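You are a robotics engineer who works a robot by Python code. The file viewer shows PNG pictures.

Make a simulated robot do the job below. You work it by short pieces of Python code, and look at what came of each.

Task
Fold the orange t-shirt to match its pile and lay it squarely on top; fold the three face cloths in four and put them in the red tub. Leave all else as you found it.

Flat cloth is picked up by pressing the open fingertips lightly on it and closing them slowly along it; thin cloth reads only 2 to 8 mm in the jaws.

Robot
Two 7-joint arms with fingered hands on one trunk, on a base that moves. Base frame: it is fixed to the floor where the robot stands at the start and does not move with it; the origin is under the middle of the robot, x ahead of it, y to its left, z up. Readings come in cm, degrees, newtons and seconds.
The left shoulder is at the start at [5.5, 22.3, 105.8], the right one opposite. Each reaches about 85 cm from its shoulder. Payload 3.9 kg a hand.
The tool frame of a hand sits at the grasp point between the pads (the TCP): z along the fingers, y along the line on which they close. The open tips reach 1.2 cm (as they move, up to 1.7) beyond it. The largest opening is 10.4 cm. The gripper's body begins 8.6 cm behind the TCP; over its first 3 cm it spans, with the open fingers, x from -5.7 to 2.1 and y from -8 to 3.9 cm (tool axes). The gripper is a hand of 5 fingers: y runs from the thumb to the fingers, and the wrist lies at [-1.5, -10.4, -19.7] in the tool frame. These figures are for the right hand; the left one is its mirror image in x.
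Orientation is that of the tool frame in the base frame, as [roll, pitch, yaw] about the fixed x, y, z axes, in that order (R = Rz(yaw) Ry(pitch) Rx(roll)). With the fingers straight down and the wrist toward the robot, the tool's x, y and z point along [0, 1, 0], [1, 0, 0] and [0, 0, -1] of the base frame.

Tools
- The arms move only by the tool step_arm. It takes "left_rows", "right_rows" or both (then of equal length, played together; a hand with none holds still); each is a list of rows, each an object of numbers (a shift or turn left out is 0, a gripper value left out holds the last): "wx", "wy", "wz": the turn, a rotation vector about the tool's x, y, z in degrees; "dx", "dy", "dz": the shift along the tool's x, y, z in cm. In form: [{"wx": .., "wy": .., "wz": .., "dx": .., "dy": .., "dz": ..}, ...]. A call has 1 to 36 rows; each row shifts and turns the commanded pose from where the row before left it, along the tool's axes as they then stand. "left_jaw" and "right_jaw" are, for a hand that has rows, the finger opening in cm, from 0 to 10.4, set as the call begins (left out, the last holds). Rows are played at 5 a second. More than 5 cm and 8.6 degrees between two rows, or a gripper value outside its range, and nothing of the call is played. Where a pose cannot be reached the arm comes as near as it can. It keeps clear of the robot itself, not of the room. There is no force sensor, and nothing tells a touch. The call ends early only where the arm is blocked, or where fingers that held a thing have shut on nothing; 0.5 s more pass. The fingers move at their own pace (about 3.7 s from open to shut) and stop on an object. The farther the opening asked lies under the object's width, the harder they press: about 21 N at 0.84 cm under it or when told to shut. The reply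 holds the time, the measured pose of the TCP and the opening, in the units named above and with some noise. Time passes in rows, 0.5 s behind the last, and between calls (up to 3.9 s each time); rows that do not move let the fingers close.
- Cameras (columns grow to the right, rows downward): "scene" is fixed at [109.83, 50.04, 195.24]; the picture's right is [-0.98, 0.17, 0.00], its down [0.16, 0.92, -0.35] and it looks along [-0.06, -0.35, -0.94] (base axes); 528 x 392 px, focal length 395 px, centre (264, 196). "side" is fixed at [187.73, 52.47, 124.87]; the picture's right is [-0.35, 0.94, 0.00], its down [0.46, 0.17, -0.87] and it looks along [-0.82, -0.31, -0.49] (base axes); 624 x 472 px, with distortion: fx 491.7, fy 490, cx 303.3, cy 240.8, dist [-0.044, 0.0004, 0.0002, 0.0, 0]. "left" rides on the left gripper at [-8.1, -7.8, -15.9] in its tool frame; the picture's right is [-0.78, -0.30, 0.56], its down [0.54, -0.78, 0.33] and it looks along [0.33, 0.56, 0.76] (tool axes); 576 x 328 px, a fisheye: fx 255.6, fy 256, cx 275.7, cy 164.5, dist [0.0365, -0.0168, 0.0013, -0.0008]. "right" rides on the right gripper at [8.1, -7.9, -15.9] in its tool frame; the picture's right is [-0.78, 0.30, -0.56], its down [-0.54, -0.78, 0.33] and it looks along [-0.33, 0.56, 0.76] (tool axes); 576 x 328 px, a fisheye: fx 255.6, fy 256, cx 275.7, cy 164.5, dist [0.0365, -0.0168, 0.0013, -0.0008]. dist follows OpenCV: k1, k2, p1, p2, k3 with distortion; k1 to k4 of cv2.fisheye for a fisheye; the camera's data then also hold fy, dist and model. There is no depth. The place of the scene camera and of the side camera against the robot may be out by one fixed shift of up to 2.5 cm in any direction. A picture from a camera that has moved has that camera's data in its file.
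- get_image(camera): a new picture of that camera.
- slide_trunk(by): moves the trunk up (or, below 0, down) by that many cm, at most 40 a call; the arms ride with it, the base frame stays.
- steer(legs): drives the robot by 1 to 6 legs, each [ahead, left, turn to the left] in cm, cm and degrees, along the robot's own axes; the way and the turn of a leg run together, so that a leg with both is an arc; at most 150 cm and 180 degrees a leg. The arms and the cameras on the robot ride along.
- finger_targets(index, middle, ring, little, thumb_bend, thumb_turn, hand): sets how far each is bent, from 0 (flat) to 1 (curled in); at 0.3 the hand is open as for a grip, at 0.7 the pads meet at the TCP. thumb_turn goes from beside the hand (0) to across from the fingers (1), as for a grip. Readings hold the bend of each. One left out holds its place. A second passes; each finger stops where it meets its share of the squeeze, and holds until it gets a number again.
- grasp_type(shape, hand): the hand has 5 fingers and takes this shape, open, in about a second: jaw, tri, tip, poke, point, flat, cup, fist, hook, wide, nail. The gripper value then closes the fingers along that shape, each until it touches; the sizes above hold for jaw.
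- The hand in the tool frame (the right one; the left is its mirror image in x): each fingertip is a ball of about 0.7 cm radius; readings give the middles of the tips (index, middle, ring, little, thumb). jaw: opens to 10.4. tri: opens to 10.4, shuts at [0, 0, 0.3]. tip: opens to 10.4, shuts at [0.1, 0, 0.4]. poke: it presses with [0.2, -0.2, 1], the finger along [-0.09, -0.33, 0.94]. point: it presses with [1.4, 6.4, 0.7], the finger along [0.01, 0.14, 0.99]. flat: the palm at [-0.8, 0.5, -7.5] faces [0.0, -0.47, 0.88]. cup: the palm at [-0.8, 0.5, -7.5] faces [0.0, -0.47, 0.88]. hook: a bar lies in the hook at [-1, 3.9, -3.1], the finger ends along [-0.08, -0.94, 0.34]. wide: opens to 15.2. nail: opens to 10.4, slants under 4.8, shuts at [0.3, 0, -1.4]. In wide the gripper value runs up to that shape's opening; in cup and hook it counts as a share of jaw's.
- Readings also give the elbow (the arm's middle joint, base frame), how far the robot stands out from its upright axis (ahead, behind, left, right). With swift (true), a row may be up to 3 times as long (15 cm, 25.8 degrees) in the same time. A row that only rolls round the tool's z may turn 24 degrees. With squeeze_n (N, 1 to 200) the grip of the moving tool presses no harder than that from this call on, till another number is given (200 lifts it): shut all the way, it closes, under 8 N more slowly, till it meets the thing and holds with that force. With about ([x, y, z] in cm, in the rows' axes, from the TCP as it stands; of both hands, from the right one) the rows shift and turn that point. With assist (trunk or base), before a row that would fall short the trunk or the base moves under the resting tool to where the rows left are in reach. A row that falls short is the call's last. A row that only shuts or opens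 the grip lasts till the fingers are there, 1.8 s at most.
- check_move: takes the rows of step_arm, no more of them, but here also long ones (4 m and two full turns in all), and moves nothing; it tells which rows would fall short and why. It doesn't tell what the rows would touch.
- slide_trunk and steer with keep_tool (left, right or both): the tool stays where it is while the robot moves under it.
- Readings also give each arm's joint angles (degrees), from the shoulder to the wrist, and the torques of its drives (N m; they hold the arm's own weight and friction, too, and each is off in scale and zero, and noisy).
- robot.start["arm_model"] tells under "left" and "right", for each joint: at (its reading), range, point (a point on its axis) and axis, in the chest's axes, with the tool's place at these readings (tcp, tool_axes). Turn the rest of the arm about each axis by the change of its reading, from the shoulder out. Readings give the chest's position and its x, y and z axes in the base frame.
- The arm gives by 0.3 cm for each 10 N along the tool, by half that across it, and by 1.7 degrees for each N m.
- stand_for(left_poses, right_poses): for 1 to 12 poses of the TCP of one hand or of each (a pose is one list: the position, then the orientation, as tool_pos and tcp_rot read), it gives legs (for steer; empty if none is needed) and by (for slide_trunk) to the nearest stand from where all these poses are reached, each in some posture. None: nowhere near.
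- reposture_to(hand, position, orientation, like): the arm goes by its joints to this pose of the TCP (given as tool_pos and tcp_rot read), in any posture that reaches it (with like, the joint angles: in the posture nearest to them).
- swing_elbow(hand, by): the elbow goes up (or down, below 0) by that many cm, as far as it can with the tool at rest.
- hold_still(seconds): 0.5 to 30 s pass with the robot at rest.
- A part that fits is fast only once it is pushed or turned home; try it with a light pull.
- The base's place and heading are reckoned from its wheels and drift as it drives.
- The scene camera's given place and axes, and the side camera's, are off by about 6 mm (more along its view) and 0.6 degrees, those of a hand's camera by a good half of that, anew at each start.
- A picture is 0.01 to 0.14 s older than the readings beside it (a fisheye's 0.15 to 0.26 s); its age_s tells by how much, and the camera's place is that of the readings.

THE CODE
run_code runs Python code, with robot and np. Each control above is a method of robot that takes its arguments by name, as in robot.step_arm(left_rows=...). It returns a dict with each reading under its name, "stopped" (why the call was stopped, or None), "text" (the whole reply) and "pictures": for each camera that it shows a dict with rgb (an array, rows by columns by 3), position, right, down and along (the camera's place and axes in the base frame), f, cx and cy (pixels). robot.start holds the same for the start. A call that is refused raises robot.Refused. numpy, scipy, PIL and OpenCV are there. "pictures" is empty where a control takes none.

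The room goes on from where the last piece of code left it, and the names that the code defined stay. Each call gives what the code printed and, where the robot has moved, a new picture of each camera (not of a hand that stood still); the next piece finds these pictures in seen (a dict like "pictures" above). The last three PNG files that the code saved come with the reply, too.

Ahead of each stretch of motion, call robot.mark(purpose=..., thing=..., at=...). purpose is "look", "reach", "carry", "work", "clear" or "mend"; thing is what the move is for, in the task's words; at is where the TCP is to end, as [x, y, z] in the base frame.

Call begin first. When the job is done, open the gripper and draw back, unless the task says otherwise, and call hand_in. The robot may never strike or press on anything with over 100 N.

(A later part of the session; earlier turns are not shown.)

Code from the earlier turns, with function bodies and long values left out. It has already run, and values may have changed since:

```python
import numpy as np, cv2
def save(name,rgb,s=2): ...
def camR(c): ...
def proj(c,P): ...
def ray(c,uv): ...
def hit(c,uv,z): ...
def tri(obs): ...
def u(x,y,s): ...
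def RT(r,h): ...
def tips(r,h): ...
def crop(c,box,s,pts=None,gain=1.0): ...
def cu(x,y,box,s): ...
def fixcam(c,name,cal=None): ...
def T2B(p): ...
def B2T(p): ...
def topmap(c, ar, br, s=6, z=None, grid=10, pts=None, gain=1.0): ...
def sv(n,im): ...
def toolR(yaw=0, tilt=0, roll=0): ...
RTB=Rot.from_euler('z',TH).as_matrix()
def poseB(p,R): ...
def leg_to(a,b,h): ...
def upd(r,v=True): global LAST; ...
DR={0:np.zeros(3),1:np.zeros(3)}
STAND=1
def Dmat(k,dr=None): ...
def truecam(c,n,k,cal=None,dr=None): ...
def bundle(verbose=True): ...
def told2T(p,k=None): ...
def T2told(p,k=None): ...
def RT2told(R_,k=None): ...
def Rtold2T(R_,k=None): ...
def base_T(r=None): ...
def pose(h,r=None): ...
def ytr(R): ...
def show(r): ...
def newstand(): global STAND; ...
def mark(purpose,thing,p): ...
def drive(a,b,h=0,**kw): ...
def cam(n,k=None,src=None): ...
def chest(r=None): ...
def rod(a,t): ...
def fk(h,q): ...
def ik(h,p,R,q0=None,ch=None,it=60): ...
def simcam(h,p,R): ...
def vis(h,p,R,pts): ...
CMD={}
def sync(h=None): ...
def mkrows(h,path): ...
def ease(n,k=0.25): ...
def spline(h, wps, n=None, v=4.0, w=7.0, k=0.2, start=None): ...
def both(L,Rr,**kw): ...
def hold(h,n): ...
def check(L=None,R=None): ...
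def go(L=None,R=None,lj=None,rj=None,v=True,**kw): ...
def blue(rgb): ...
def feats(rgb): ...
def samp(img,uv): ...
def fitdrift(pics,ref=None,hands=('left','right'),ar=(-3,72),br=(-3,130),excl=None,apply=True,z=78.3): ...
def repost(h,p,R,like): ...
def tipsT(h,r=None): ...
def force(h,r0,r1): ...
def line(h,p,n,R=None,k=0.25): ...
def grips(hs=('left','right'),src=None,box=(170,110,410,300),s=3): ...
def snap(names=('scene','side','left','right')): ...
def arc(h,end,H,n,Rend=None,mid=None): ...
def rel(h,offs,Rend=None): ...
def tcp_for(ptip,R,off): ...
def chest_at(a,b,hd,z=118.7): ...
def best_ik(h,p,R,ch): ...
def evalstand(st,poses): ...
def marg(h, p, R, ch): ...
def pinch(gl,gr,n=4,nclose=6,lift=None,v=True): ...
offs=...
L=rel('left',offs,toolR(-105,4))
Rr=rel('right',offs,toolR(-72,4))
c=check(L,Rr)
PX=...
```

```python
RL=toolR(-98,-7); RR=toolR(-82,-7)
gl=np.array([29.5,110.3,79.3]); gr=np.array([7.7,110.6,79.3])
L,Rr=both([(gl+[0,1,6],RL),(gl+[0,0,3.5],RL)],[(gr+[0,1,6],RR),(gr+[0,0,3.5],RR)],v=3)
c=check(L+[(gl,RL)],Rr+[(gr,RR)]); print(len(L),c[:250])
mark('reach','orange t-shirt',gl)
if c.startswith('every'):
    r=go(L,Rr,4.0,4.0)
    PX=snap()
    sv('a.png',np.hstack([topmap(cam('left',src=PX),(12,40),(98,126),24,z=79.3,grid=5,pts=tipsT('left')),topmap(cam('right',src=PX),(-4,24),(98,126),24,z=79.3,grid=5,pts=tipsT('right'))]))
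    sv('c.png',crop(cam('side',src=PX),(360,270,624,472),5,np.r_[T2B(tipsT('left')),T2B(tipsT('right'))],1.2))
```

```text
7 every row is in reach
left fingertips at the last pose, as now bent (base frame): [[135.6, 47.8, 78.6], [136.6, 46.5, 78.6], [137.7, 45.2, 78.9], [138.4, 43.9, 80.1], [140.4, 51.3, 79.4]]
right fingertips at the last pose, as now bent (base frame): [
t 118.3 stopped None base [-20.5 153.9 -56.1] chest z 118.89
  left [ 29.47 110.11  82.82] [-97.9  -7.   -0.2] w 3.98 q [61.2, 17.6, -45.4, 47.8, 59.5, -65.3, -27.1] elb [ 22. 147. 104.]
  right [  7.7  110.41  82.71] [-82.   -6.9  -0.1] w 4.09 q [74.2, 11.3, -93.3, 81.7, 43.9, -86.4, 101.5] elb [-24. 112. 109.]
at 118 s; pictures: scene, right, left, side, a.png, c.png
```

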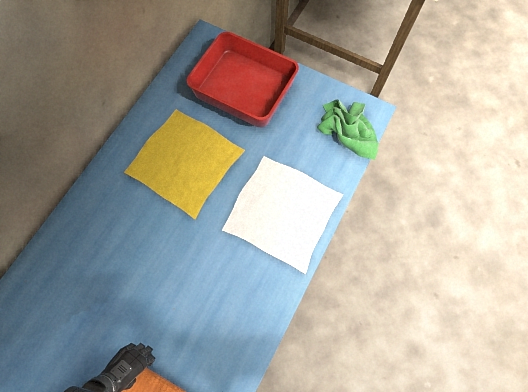

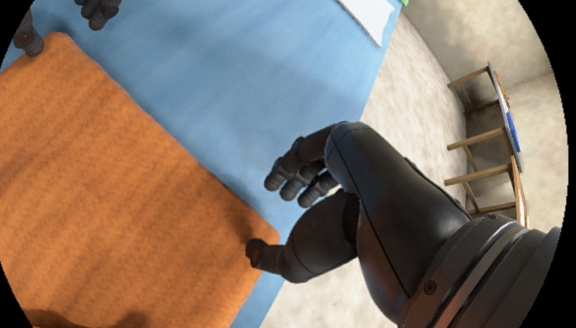

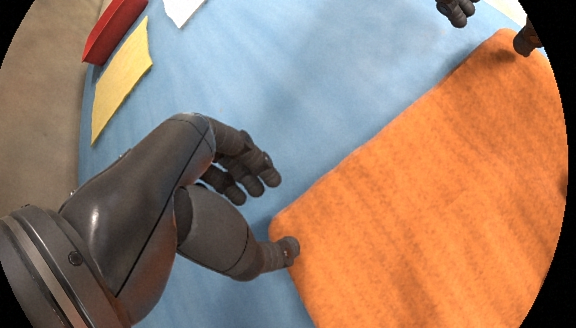

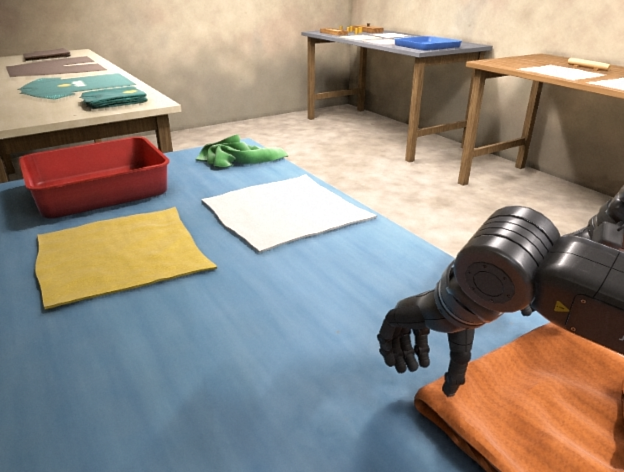

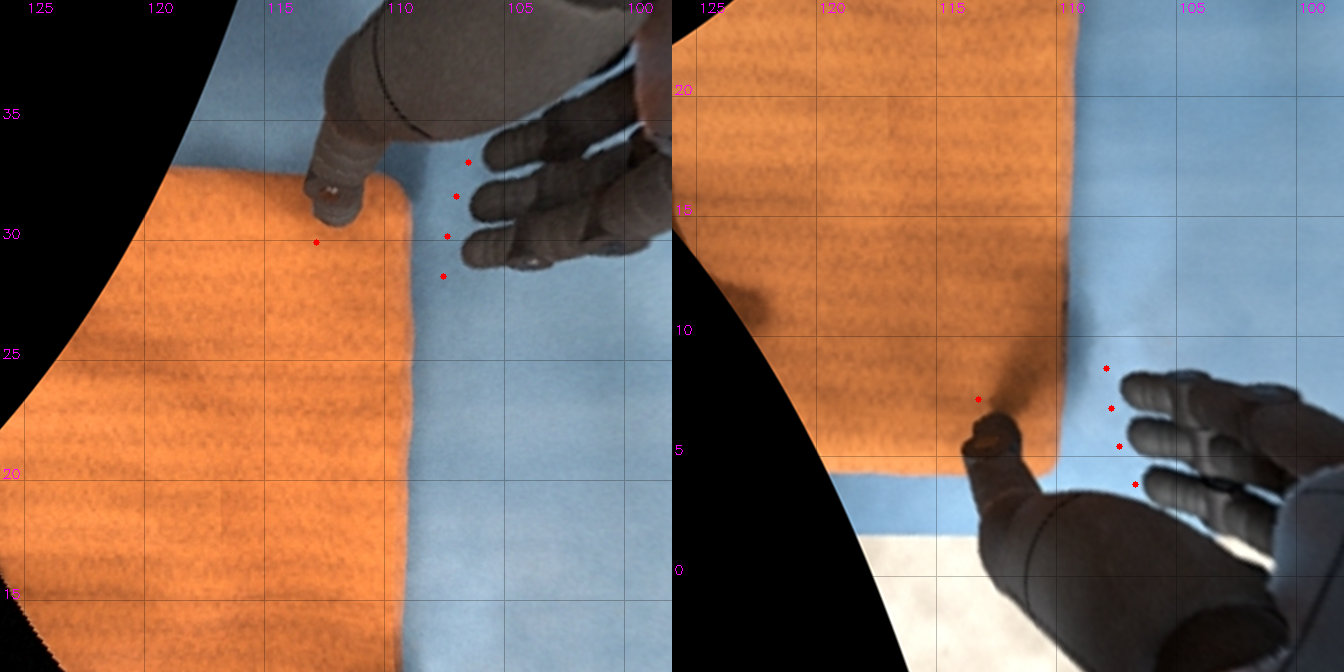

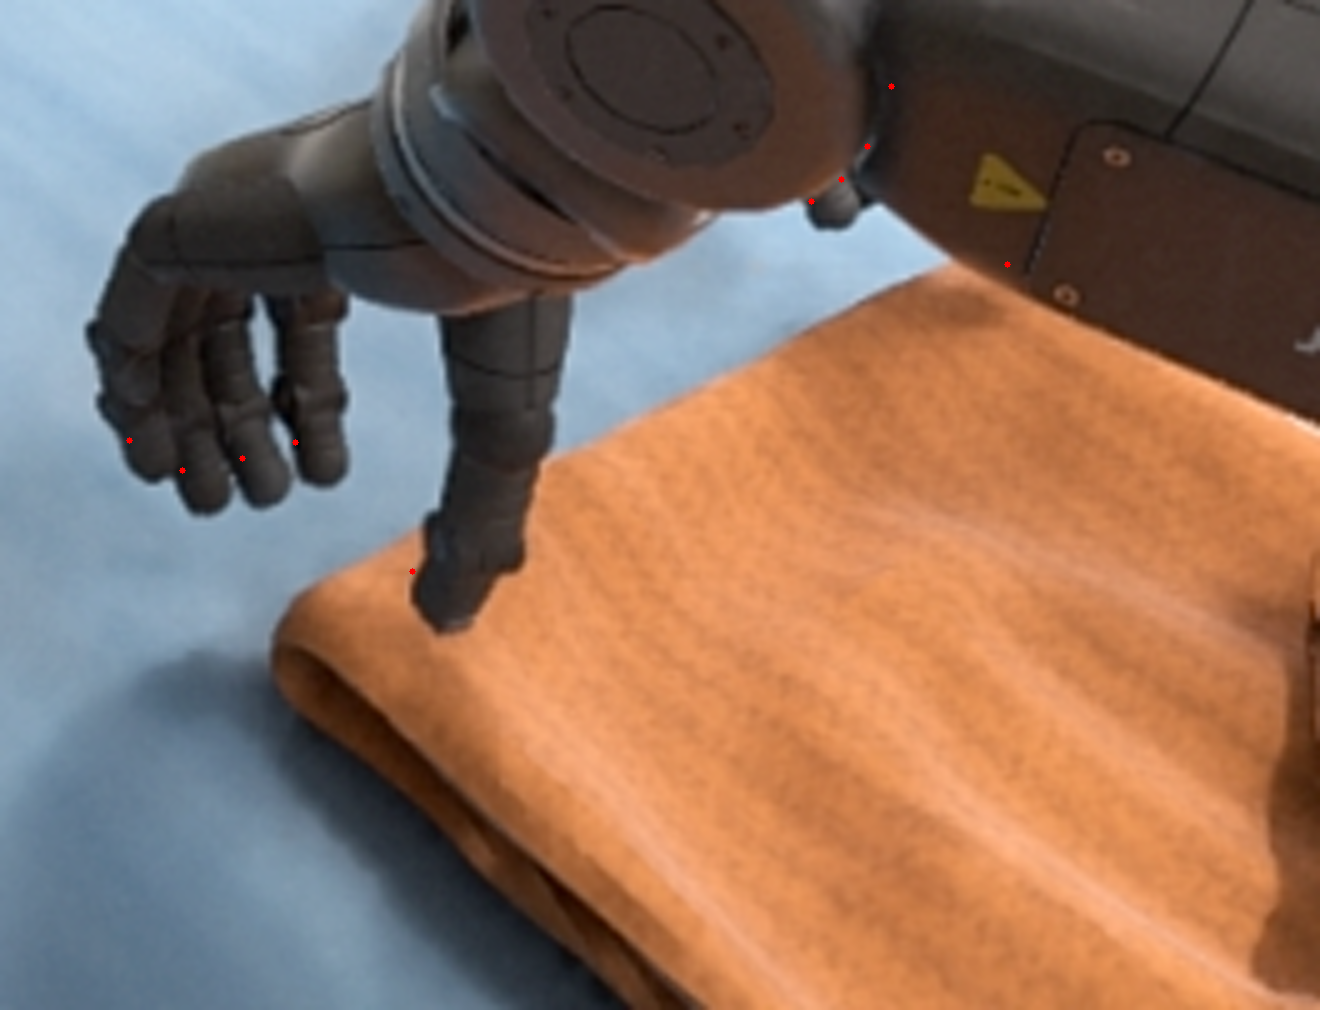

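```python
gl=np.array([29.5,110.75,79.3]); gr=np.array([7.6,111.5,79.3])
r=pinch(gl,gr,nclose=7)
mark('carry','orange t-shirt',gl+[0,2,6])
r=go(line('left',gl+[0,1.5,6],5,toolR(-98,0)),line('right',gr+[0,1.5,6],5,toolR(-82,0)))
PX=snap(); sv('a.png',grips(src=PX))
sv('b.png',crop(PX['side'],(360,270,624,472),5,None,1.2))
```

```text
off left [-0.02 -0.18  0.29]
left press [-0.02 -0.18  0.29] [[28.5, 107.98, 78.87], [30.17, 107.8, 79.04], [29.88, 113.25, 79.59]]
right press [ 0.05 -0.11  0.18] [[8.6, 108.89, 78.81], [6.92, 108.68, 78.78], [7.27, 114.07, 79.49]]
  off left [-0.06 -0.21  0.39]
  off right [ 0.11 -0.02  0.32]
left shut 0.0 [[-0.67, 0.16, 0.41], [1.33, 0.18, 0.5], [2.84, 0.0, -0.06], [4.29, 0.16, -1.21], [-0.03, -1.72, 0.37]]
right shut 0.0 [[0.65, 0.04, 0.37], [-1.35, 0.07, 0.49], [-2.69, 0.02, 0.02], [-4.24, 0.22, -1.23], [0.07, -1.75, 0.38]]
t 125.0 stopped None base [-20.5 153.9 -56.1] chest z 118.93
  left [ 29.47 112.16  85.37] [-98.   -0.   -0.2] w 0.0 q [54.9, 25.4, -41.2, 64.0, 61.0, -64.4, -23.6] elb [ 24. 151. 102.]
  right [  7.68 112.95  85.3 ] [-81.8  -0.1   0.1] w 0.0 q [76.3, 9.8, -95.7, 89.6, 39.6, -93.6, 109.0] elb [-23. 112. 110.]
at 125 s; pictures: scene, right, left, side, a.png, b.png
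```

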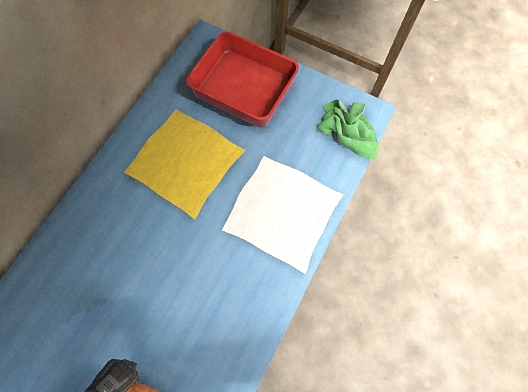

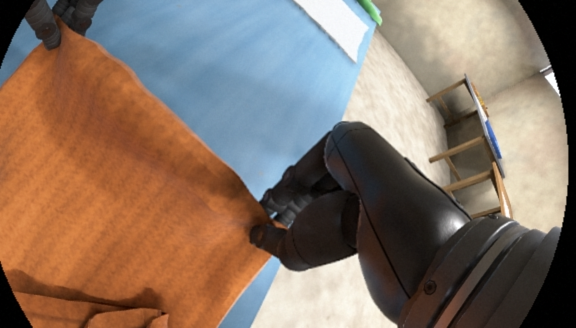

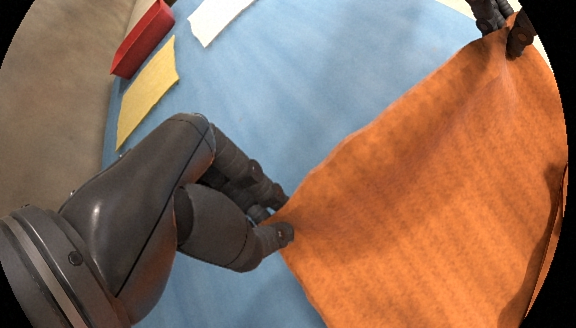

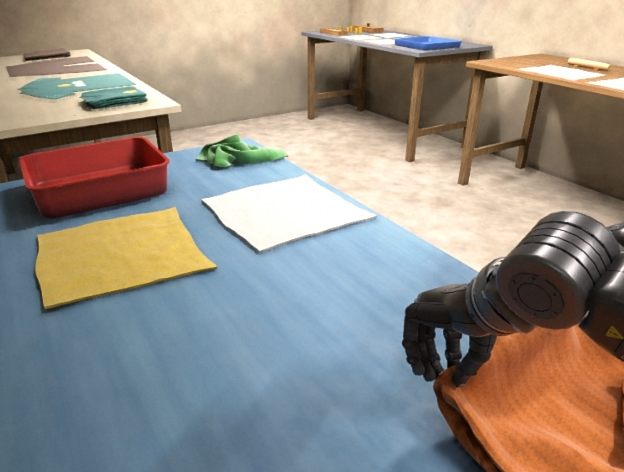

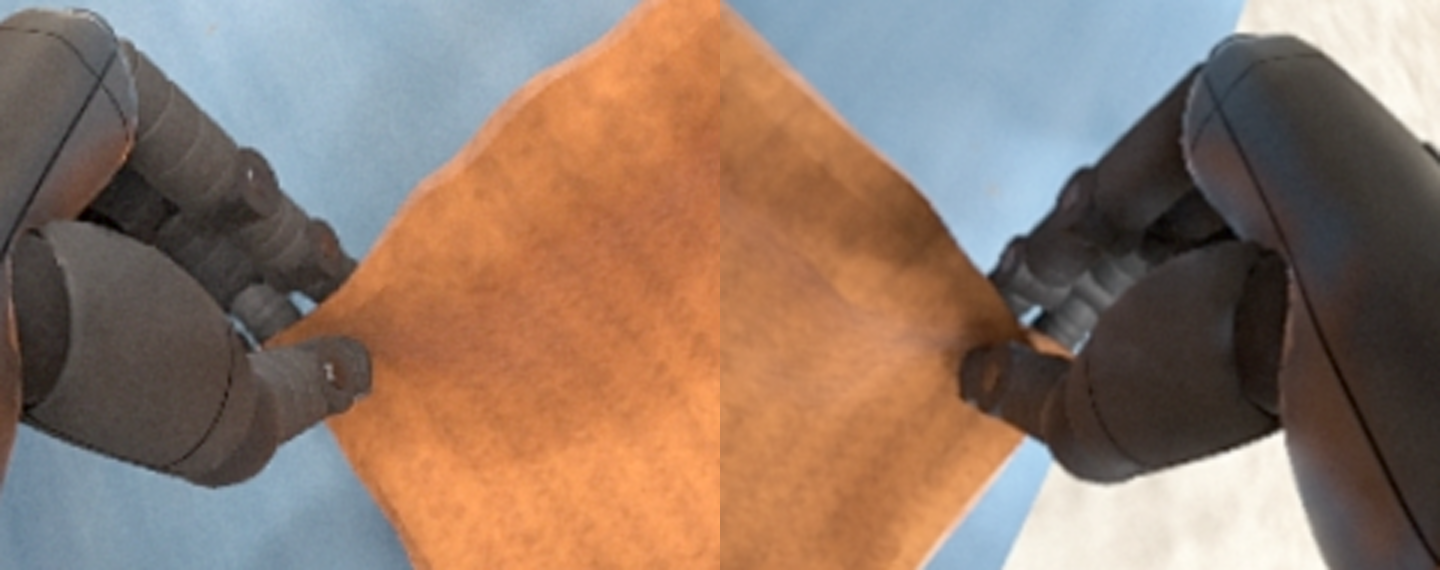

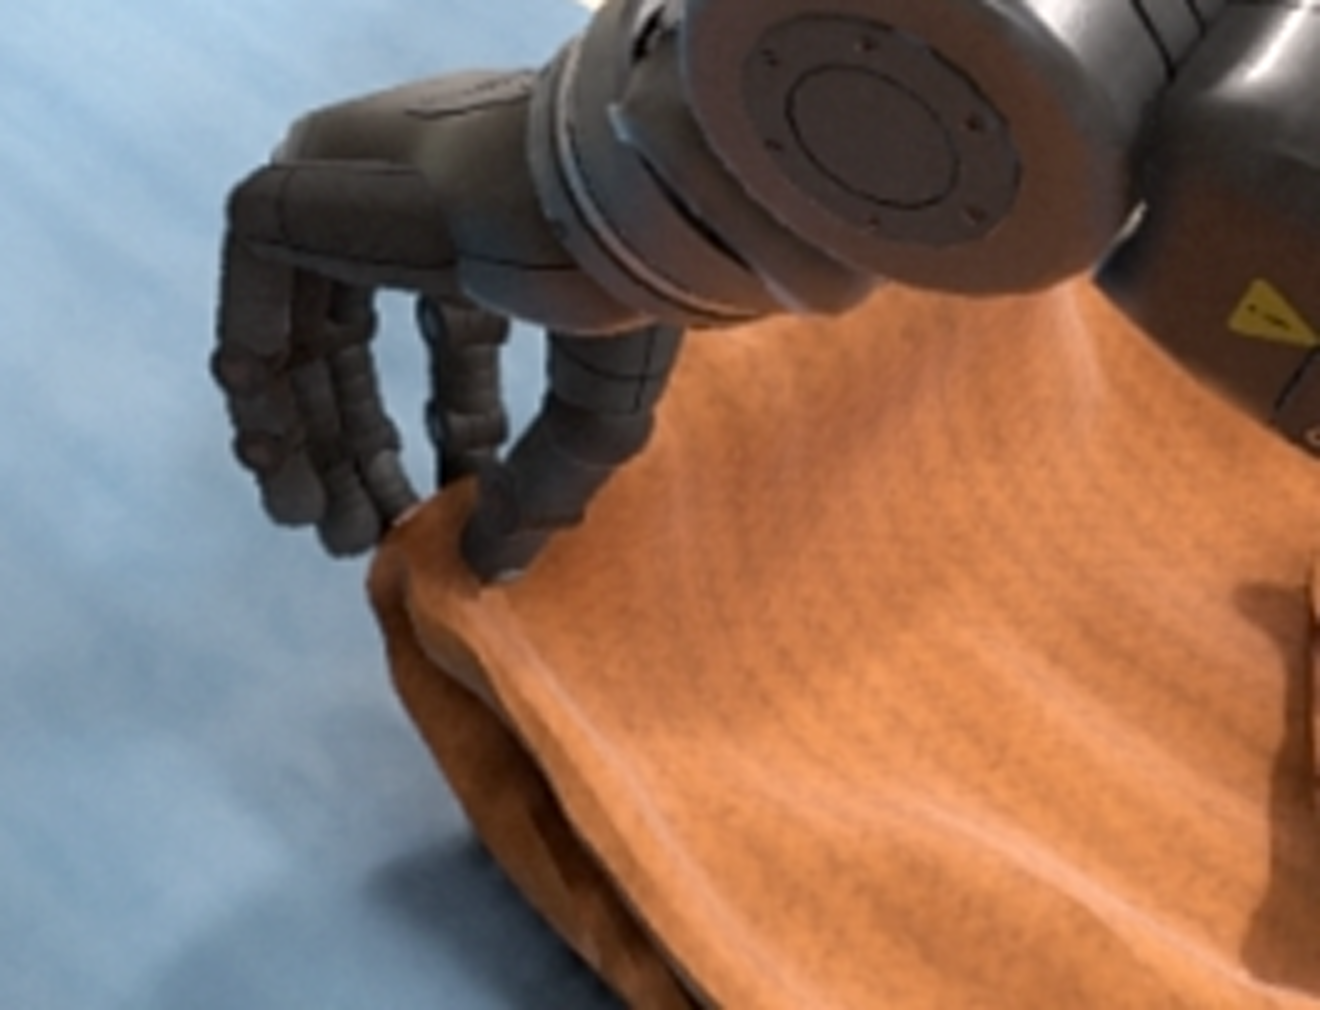

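```python
def pair(mid,hd,w=21.9,sp=8,tilt=0,dz=0):
    mid=np.asarray(mid,float); l=np.array([-np.sin(np.radians(hd)),np.cos(np.radians(hd)),0])
    return (mid+l*w/2+[0,0,dz],toolR(hd-sp,tilt)),(mid-l*w/2,toolR(hd+sp,tilt))
def pairpath(ws,**kw):
    ps=[pair(*w) for w in ws]; return both([p[0] for p in ps],[p[1] for p in ps],**kw)
L,Rr=pairpath([([18.6,114.5,98],-91,21.9,8,10),([18.6,116,110],-89,21.9,8,22),([17.5,116,116],-80,21.9,8,28),([15,115,119.5],-60,21.9,8,30)],v=2.6,w=4)
c=check(L,Rr); print(len(L),c[:250])
mark('carry','orange t-shirt',[15,115,119.5])
if c.startswith('every'):
    r=go(L,Rr); PX=snap()
    save('a.png',PX['side']['rgb'],2)
```

```text
21 every row is in reach
left fingertips at the last pose, as now bent (base frame): [[139.9, 60.2, 119.3], [141.8, 59.5, 119.2], [143.3, 59.4, 119.5], [144.9, 59.5, 120.6], [141.1, 61.5, 118.5]]
right fingertips at the last pose, as now bent (base fram
t 129.8 stopped None base [-20.5 153.9 -56.1] chest z 118.85
  left [ 24.44 120.35 119.57] [-68.2  30.2   0.1] w 0.0 q [66.7, 40.1, -30.0, 119.8, 41.3, -87.1, 36.1] elb [ 29. 156. 110.]
  right [  5.54 109.38 119.48] [-52.   30.1  -0.2] w 0.0 q [123.0, 28.3, -99.8, 116.1, 49.1, -78.2, 92.0] elb [-35. 111. 134.]
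at 131 s; pictures: scene, right, left, side, a.png
```

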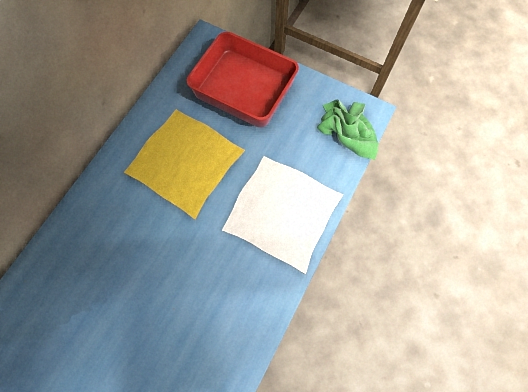

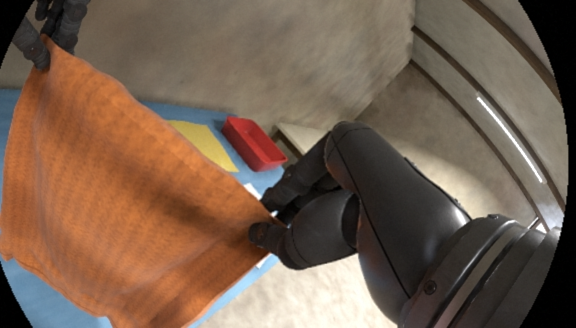

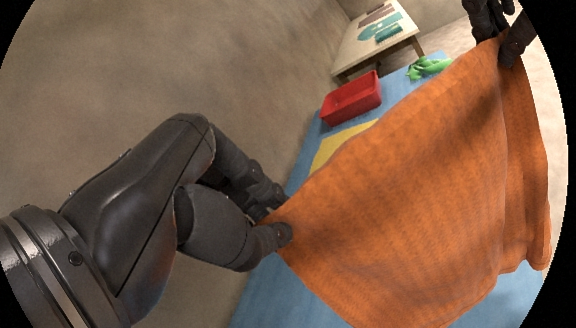

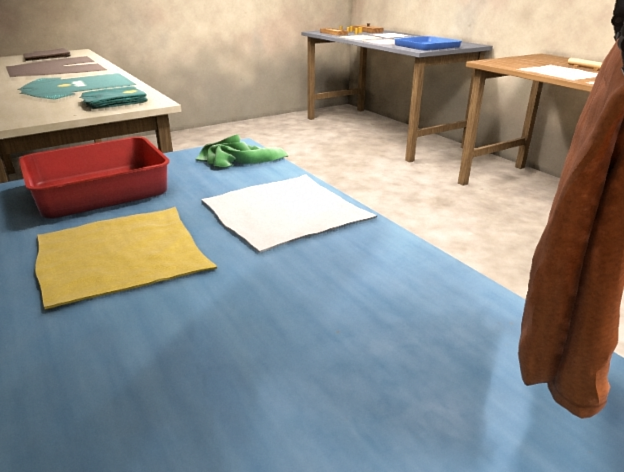

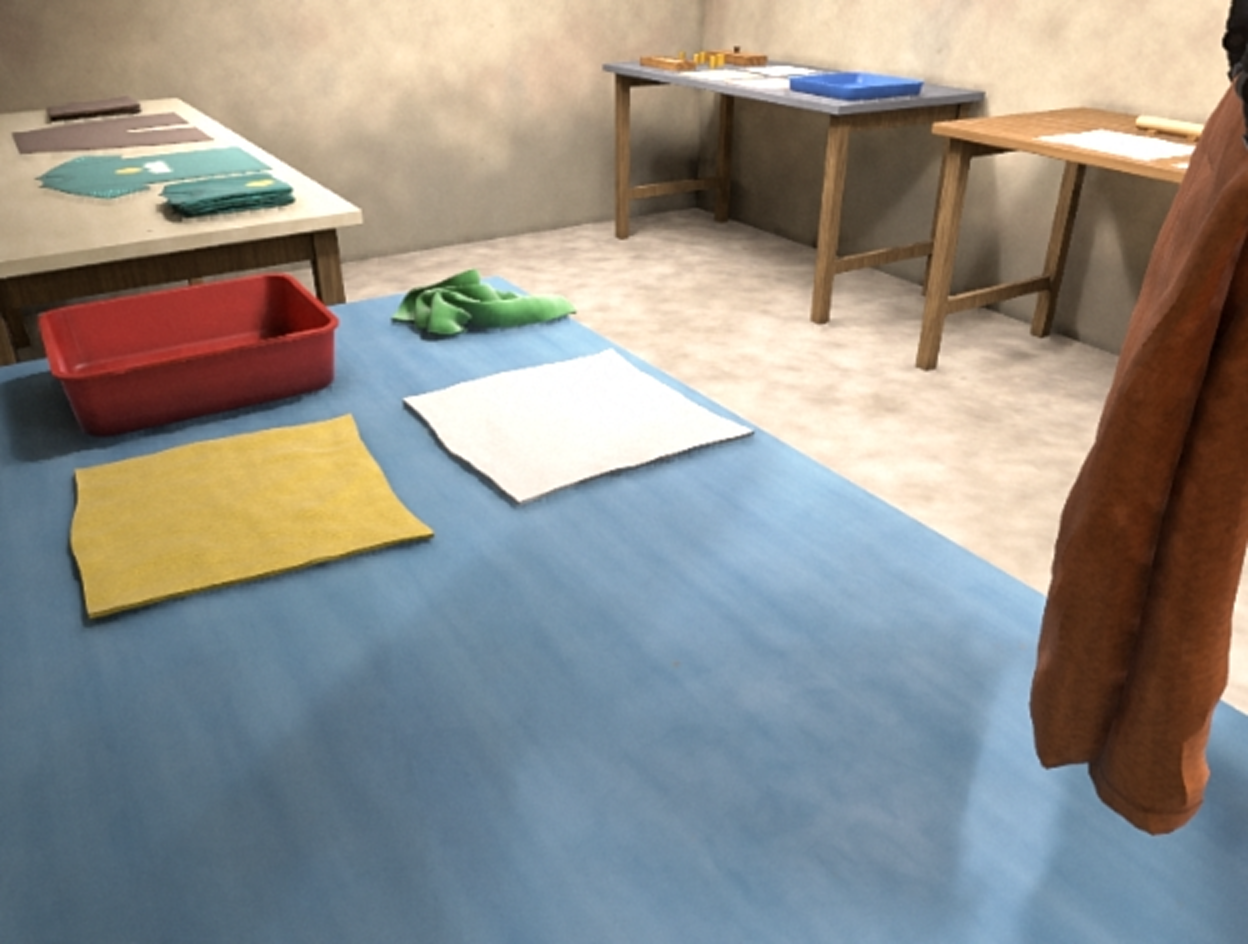

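```python
P9=PX
def onplane(c,uv,p0,n):
    o=B2T(c['position']); d=RTB.T@ray(c,uv); n=np.asarray(n,float); return o+d*((np.asarray(p0)-o)@n)/(d@n)
cs=cam('side',src=PX)
for uv in[(580,417),(524,384),(546,385),(603,410)]:
    print(uv,[onplane(cs,uv,[a,0,0],[1,0,0]).round(1) for a in(24,27,30)])
def vmap(c,p0,hd,w=25,zr=(78,124),s=14):
    l=np.array([-np.sin(np.radians(hd)),np.cos(np.radians(hd)),0])
    U,Z=np.meshgrid(w-(np.arange(2*w*s)+.5)/s,zr[1]-(np.arange((zr[1]-zr[0])*s)+.5)/s)
    P=np.array([p0[0],p0[1],0])+U[...,None]*l+Z[...,None]*np.array([0,0,1.]); uv=proj(c,T2B(P.reshape(-1,3))).reshape(U.shape+(2,)).astype(np.float32)
    im=cv2.remap(c['rgb'],uv[...,0],uv[...,1],cv2.INTER_CUBIC).copy()
    for z in range(int(np.ceil(zr[0]/5)*5),zr[1],5):
        y=int((zr[1]-z)*s); cv2.line(im,(0,y),(im.shape[1],y),(60,60,60),1); cv2.putText(im,str(z),(2,y-2),0,.45,(255,0,255),1)
    for x in range(-w//5*5+5,w,5):
        X=int((w-x)*s); cv2.line(im,(X,0),(X,im.shape[0]),(60,60,60),1); cv2.putText(im,str(x),(X+2,12),0,.45,(255,0,255),1)
    return im
sv('a.png',np.hstack([vmap(cam(h,src=PX),[14.5,116],-60) for h in('left','right')]))
```

```text
(580, 417) [array([ 24. , 125.6,  86. ]), array([ 27. , 126.7,  88.9]), array([ 30. , 127.7,  91.7])]
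(524, 384) [array([ 24. , 119.1,  85.1]), array([ 27. , 120.6,  88. ]), array([ 30. , 122.1,  90.9])]
(546, 385) [array([ 24. , 121.4,  86.9]), array([ 27. , 122.8,  89.7]), array([ 30. , 124.1,  92.5])]
(603, 410) [array([ 24. , 127.3,  88.6]), array([ 27. , 128.2,  91.2]), array([ 30. , 129.1,  93.9])]
at 131 s; pictures: a.png
```

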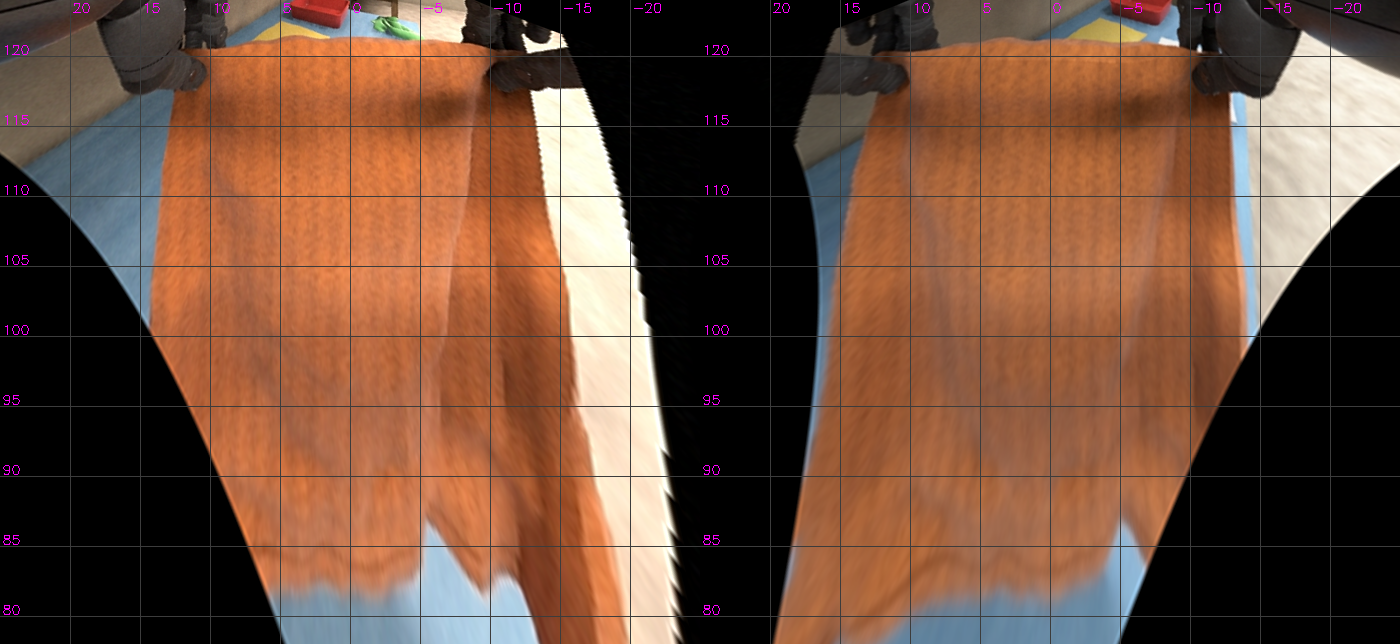

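```python
def shiftT(da,db,dyaw=0):
    told={h:(T2told(CMD[h][0]),RT2told(CMD[h][1])) for h in CMD}
    DR[STAND]=DR[STAND]+np.r_[(RTB@[da,db,0])[:2],dyaw]
    for h in told: CMD[h]=(told2T(told[h][0]),Rtold2T(told[h][1]))
shiftT(-0.7,1.0)
mark('carry','orange t-shirt',[20,172,119.5])
r=drive(-31,154.5,0); sync()
PX=snap()
sv('a.png',np.hstack([topmap(cam(h,src=PX),(-5,85),(120,200),9,z=78.3,grid=5) for h in('left','right')]))
```

```text
t 133.7 stopped None base [-30.7 154.8   1.6] chest z 118.85
  left [ 21.8  174.28 119.51] [-10.7  30.1   0.1] w 0.0 q [66.7, 40.1, -30.0, 119.7, 41.4, -87.1, 36.0] elb [ -6. 198. 110.]
  right [ 20.86 152.42 119.4 ] [ 5.4 30.1 -0.2] w 0.0 q [122.9, 28.3, -99.9, 116.1, 49.0, -78.3, 92.1] elb [ -2. 119. 134.]
at 135 s; pictures: scene, right, left, side, a.png
```

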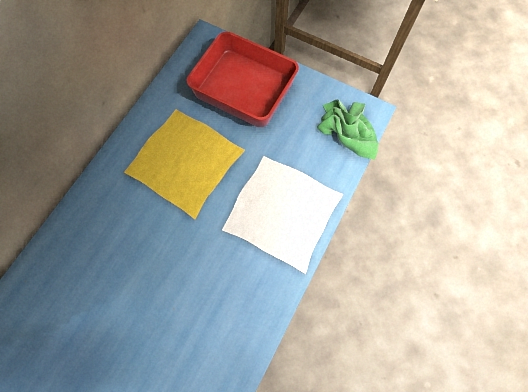

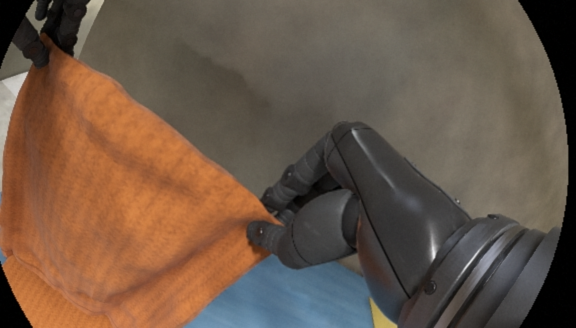

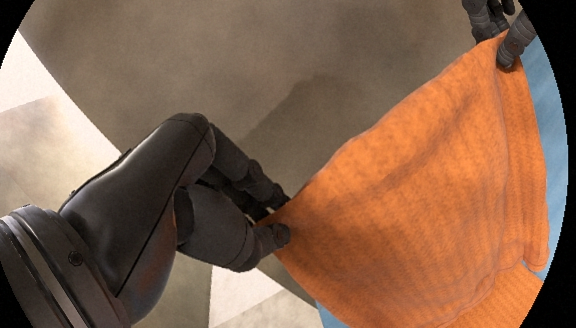

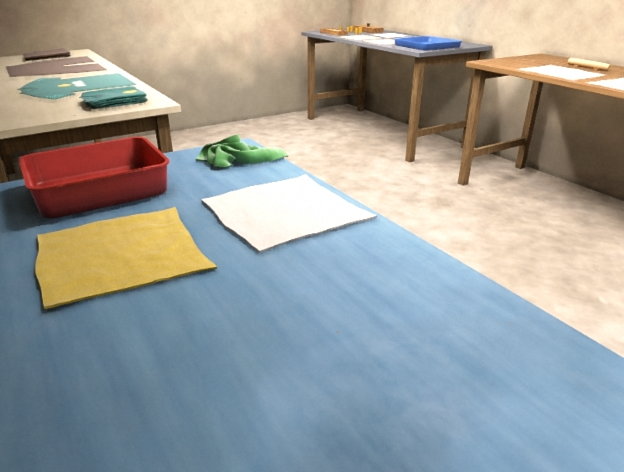

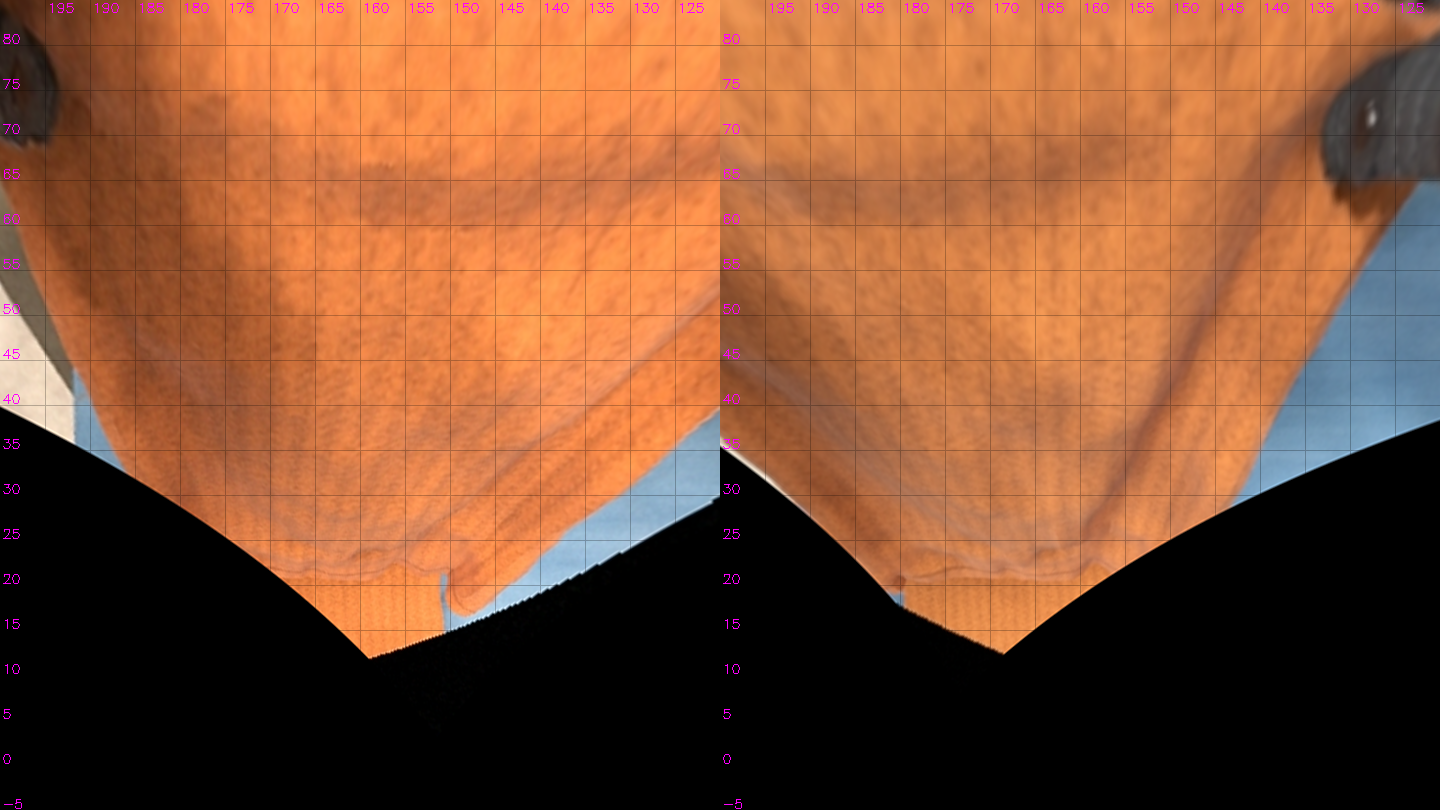

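```python
L,Rr=pairpath([([46,166,119.5],2,21.9,8,16)],v=2.2,w=4,k=0.45)
c=check(L,Rr); print(len(L),c[:250])
mark('carry','orange t-shirt',[46,177,119.5])
if c.startswith('every'):
    r=go(L,Rr); PX=snap()
    sv('a.png',np.hstack([topmap(cam(h,src=PX),(0,65),(135,200),11,z=81,grid=5) for h in('left','right')]))
    sv('b.png',np.hstack([topmap(cam(h,src=PX),(0,85),(115,200),8.5,z=78,grid=5) for h in('left','right')]))
```

```text
14 right hand would fall short: row 13, 14 (row 13: the arm is stretched; short by 0.5 cm and 0.0 degrees; no clear posture reaches the last pose from here; it does with the base 10.0 cm ahead and 0.0 to the left; it does with the tool turned by [7.0, -
at 135 s; pictures: scene, side
```

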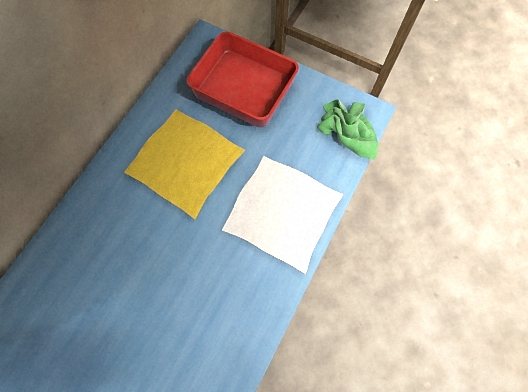

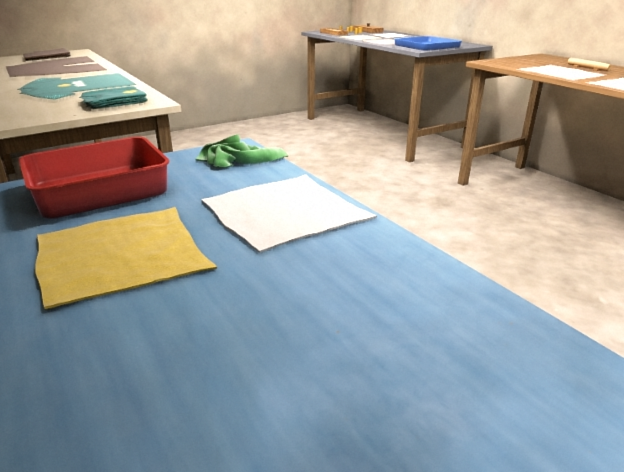

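```python
L,Rr=pairpath([([45.5,165.8,119.2],2,21.9,8,20)],v=2.2,w=4,k=0.45)
c=check(L,Rr); print(len(L),c[:250])
if c.startswith('every'):
    r=go(L,Rr); PX=snap()
    sv('a.png',np.hstack([topmap(cam(h,src=PX),(0,65),(135,200),11,z=81,grid=5) for h in('left','right')]))
    sv('b.png',np.hstack([topmap(cam(h,src=PX),(0,85),(115,200),8.5,z=78,grid=5) for h in('left','right')]))
```

```text
14 every row is in reach
left fingertips at the last pose, as now bent (base frame): [[192.2, 88.5, 118.9], [193.7, 89.8, 118.9], [194.5, 91.2, 119.2], [195.3, 92.5, 120.4], [191.7, 90.5, 118.4]]
right fingertips at the last pose, as now bent (base fram
t 138.8 stopped None base [-30.7 154.8   1.6] chest z 118.86
  left [ 45.04 176.63 119.17] [-6.2 20.2  0.1] w 0.0 q [90.2, 14.8, -38.0, 44.3, 39.2, -65.1, 7.7] elb [  2. 185. 120.]
  right [ 45.79 154.79 119.22] [ 9.8 20.2  0.1] w 0.0 q [107.0, -3.0, -91.2, 25.8, 75.2, -49.7, 27.5] elb [  3. 137. 127.]
at 140 s; pictures: scene, right, left, side, a.png, b.png
```

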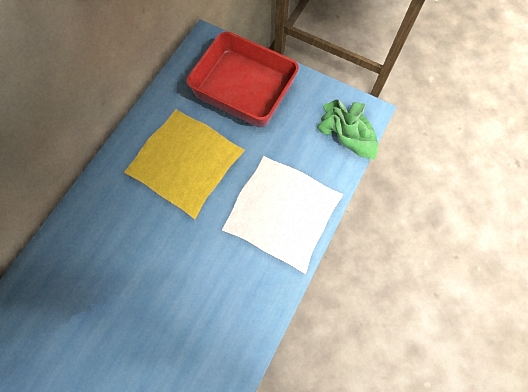

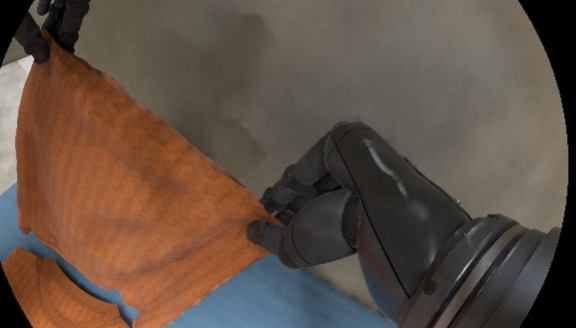

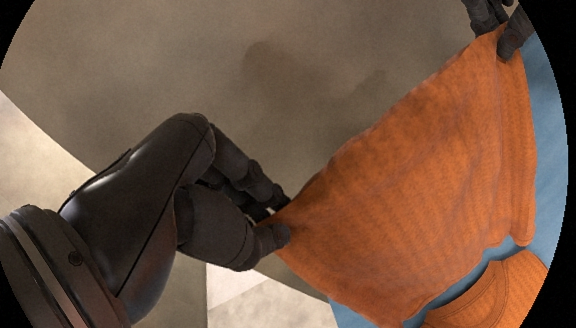

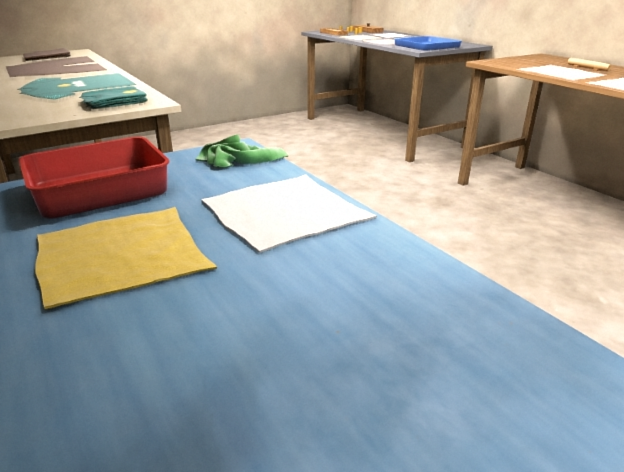

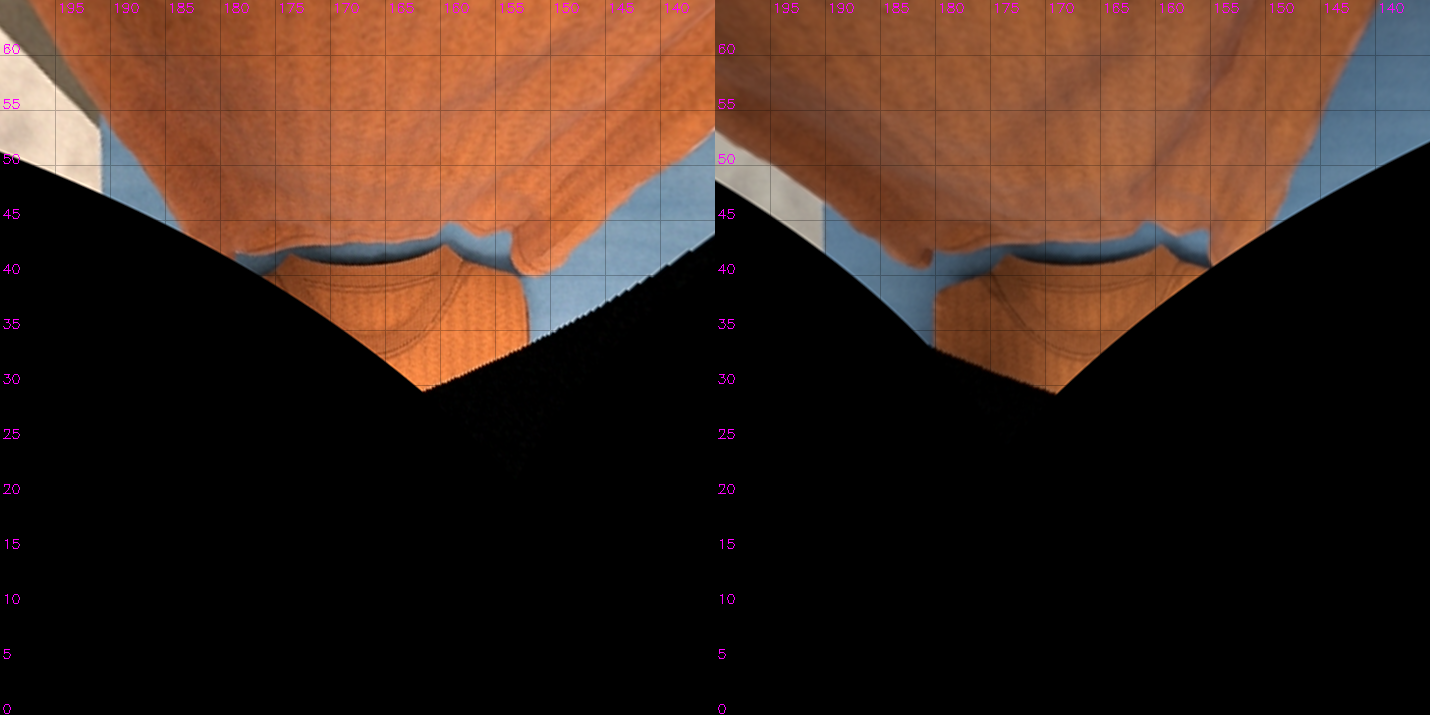

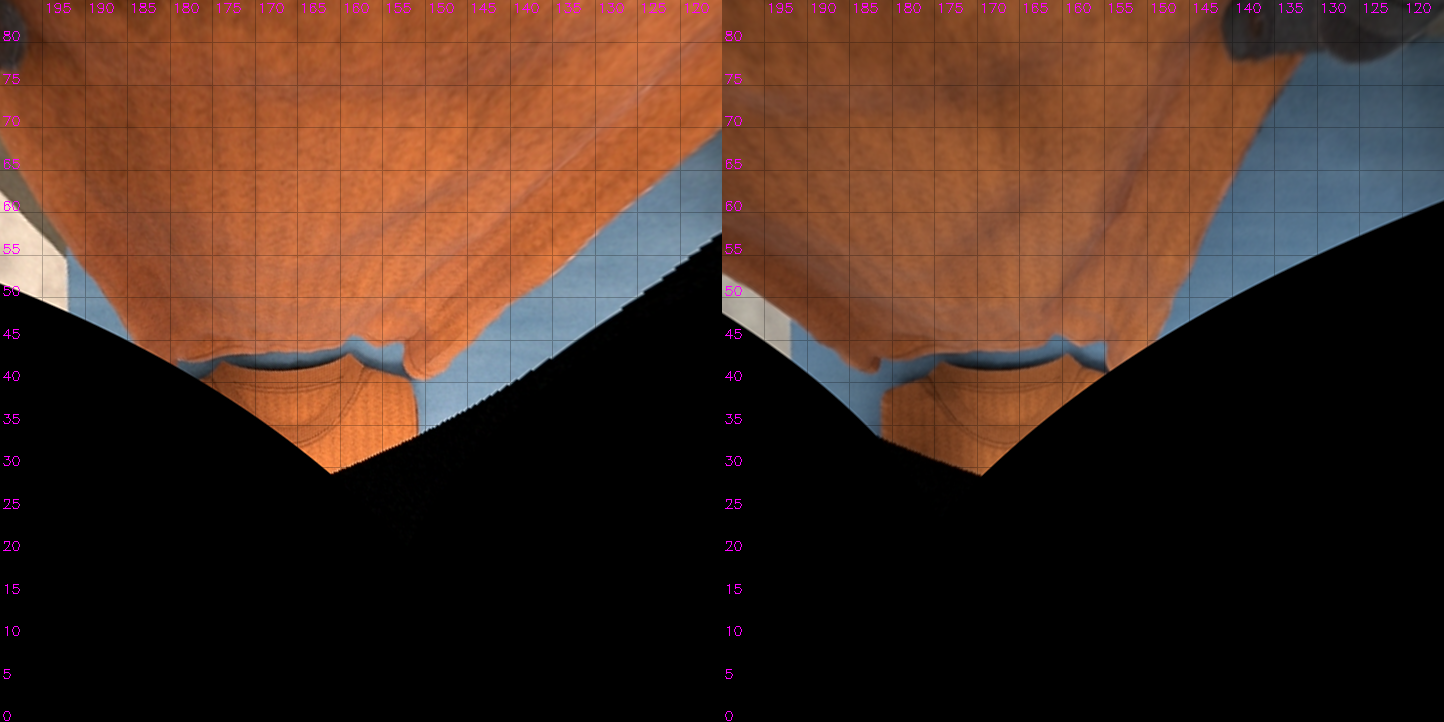

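```python
def bb(a): return 166.1+(a-38)*0.047
ws=[([a,bb(a),z],2.7,21.9,8,t) for a,z,t in [(45.3,115,20),(38,111.3,20),(30,106.3,22),(21,98.3,26),(14.8,90.5,30),(12.8,87.3,32)]]
L,Rr=pairpath(ws,v=2.3,w=4)
c=check(L,Rr); print(len(L),c[:250])
mark('carry','orange t-shirt',[10.4,176,84])
if c.startswith('every'):
    r=go(L,Rr); PX=snap()
    sv('a.png',np.hstack([topmap(cam(h,src=PX),(-3,57),(135,195),12,z=82,grid=5) for h in('left','right')]))
    sv('b.png',np.vstack([cv2.resize(PX[h]['rgb'],None,fx=2,fy=2,interpolation=cv2.INTER_CUBIC) for h in('left','right')]))
```

```text
25 every row is in reach
left fingertips at the last pose, as now bent (base frame): [[166.4, 108.7, 87.1], [168.0, 110.1, 87.0], [168.6, 111.5, 87.3], [169.3, 112.9, 88.4], [166.0, 110.6, 86.2]]
right fingertips at the last pose, as now bent (base fram
t 146.5 stopped None base [-30.7 154.8   1.6] chest z 118.83
  left [ 12.25 175.77  87.31] [-5.7 31.9  0.2] w 0.0 q [3.7, 48.9, -34.0, 129.9, -15.2, -51.1, 61.3] elb [-28. 201.  96.]
  right [ 13.26 153.95  87.34] [10.6 31.9  0. ] w 0.0 q [81.3, 21.3, -122.5, 120.9, -6.1, -89.7, 116.3] elb [  2. 123. 112.]
at 147 s; pictures: scene, right, left, side, a.png, b.png
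```

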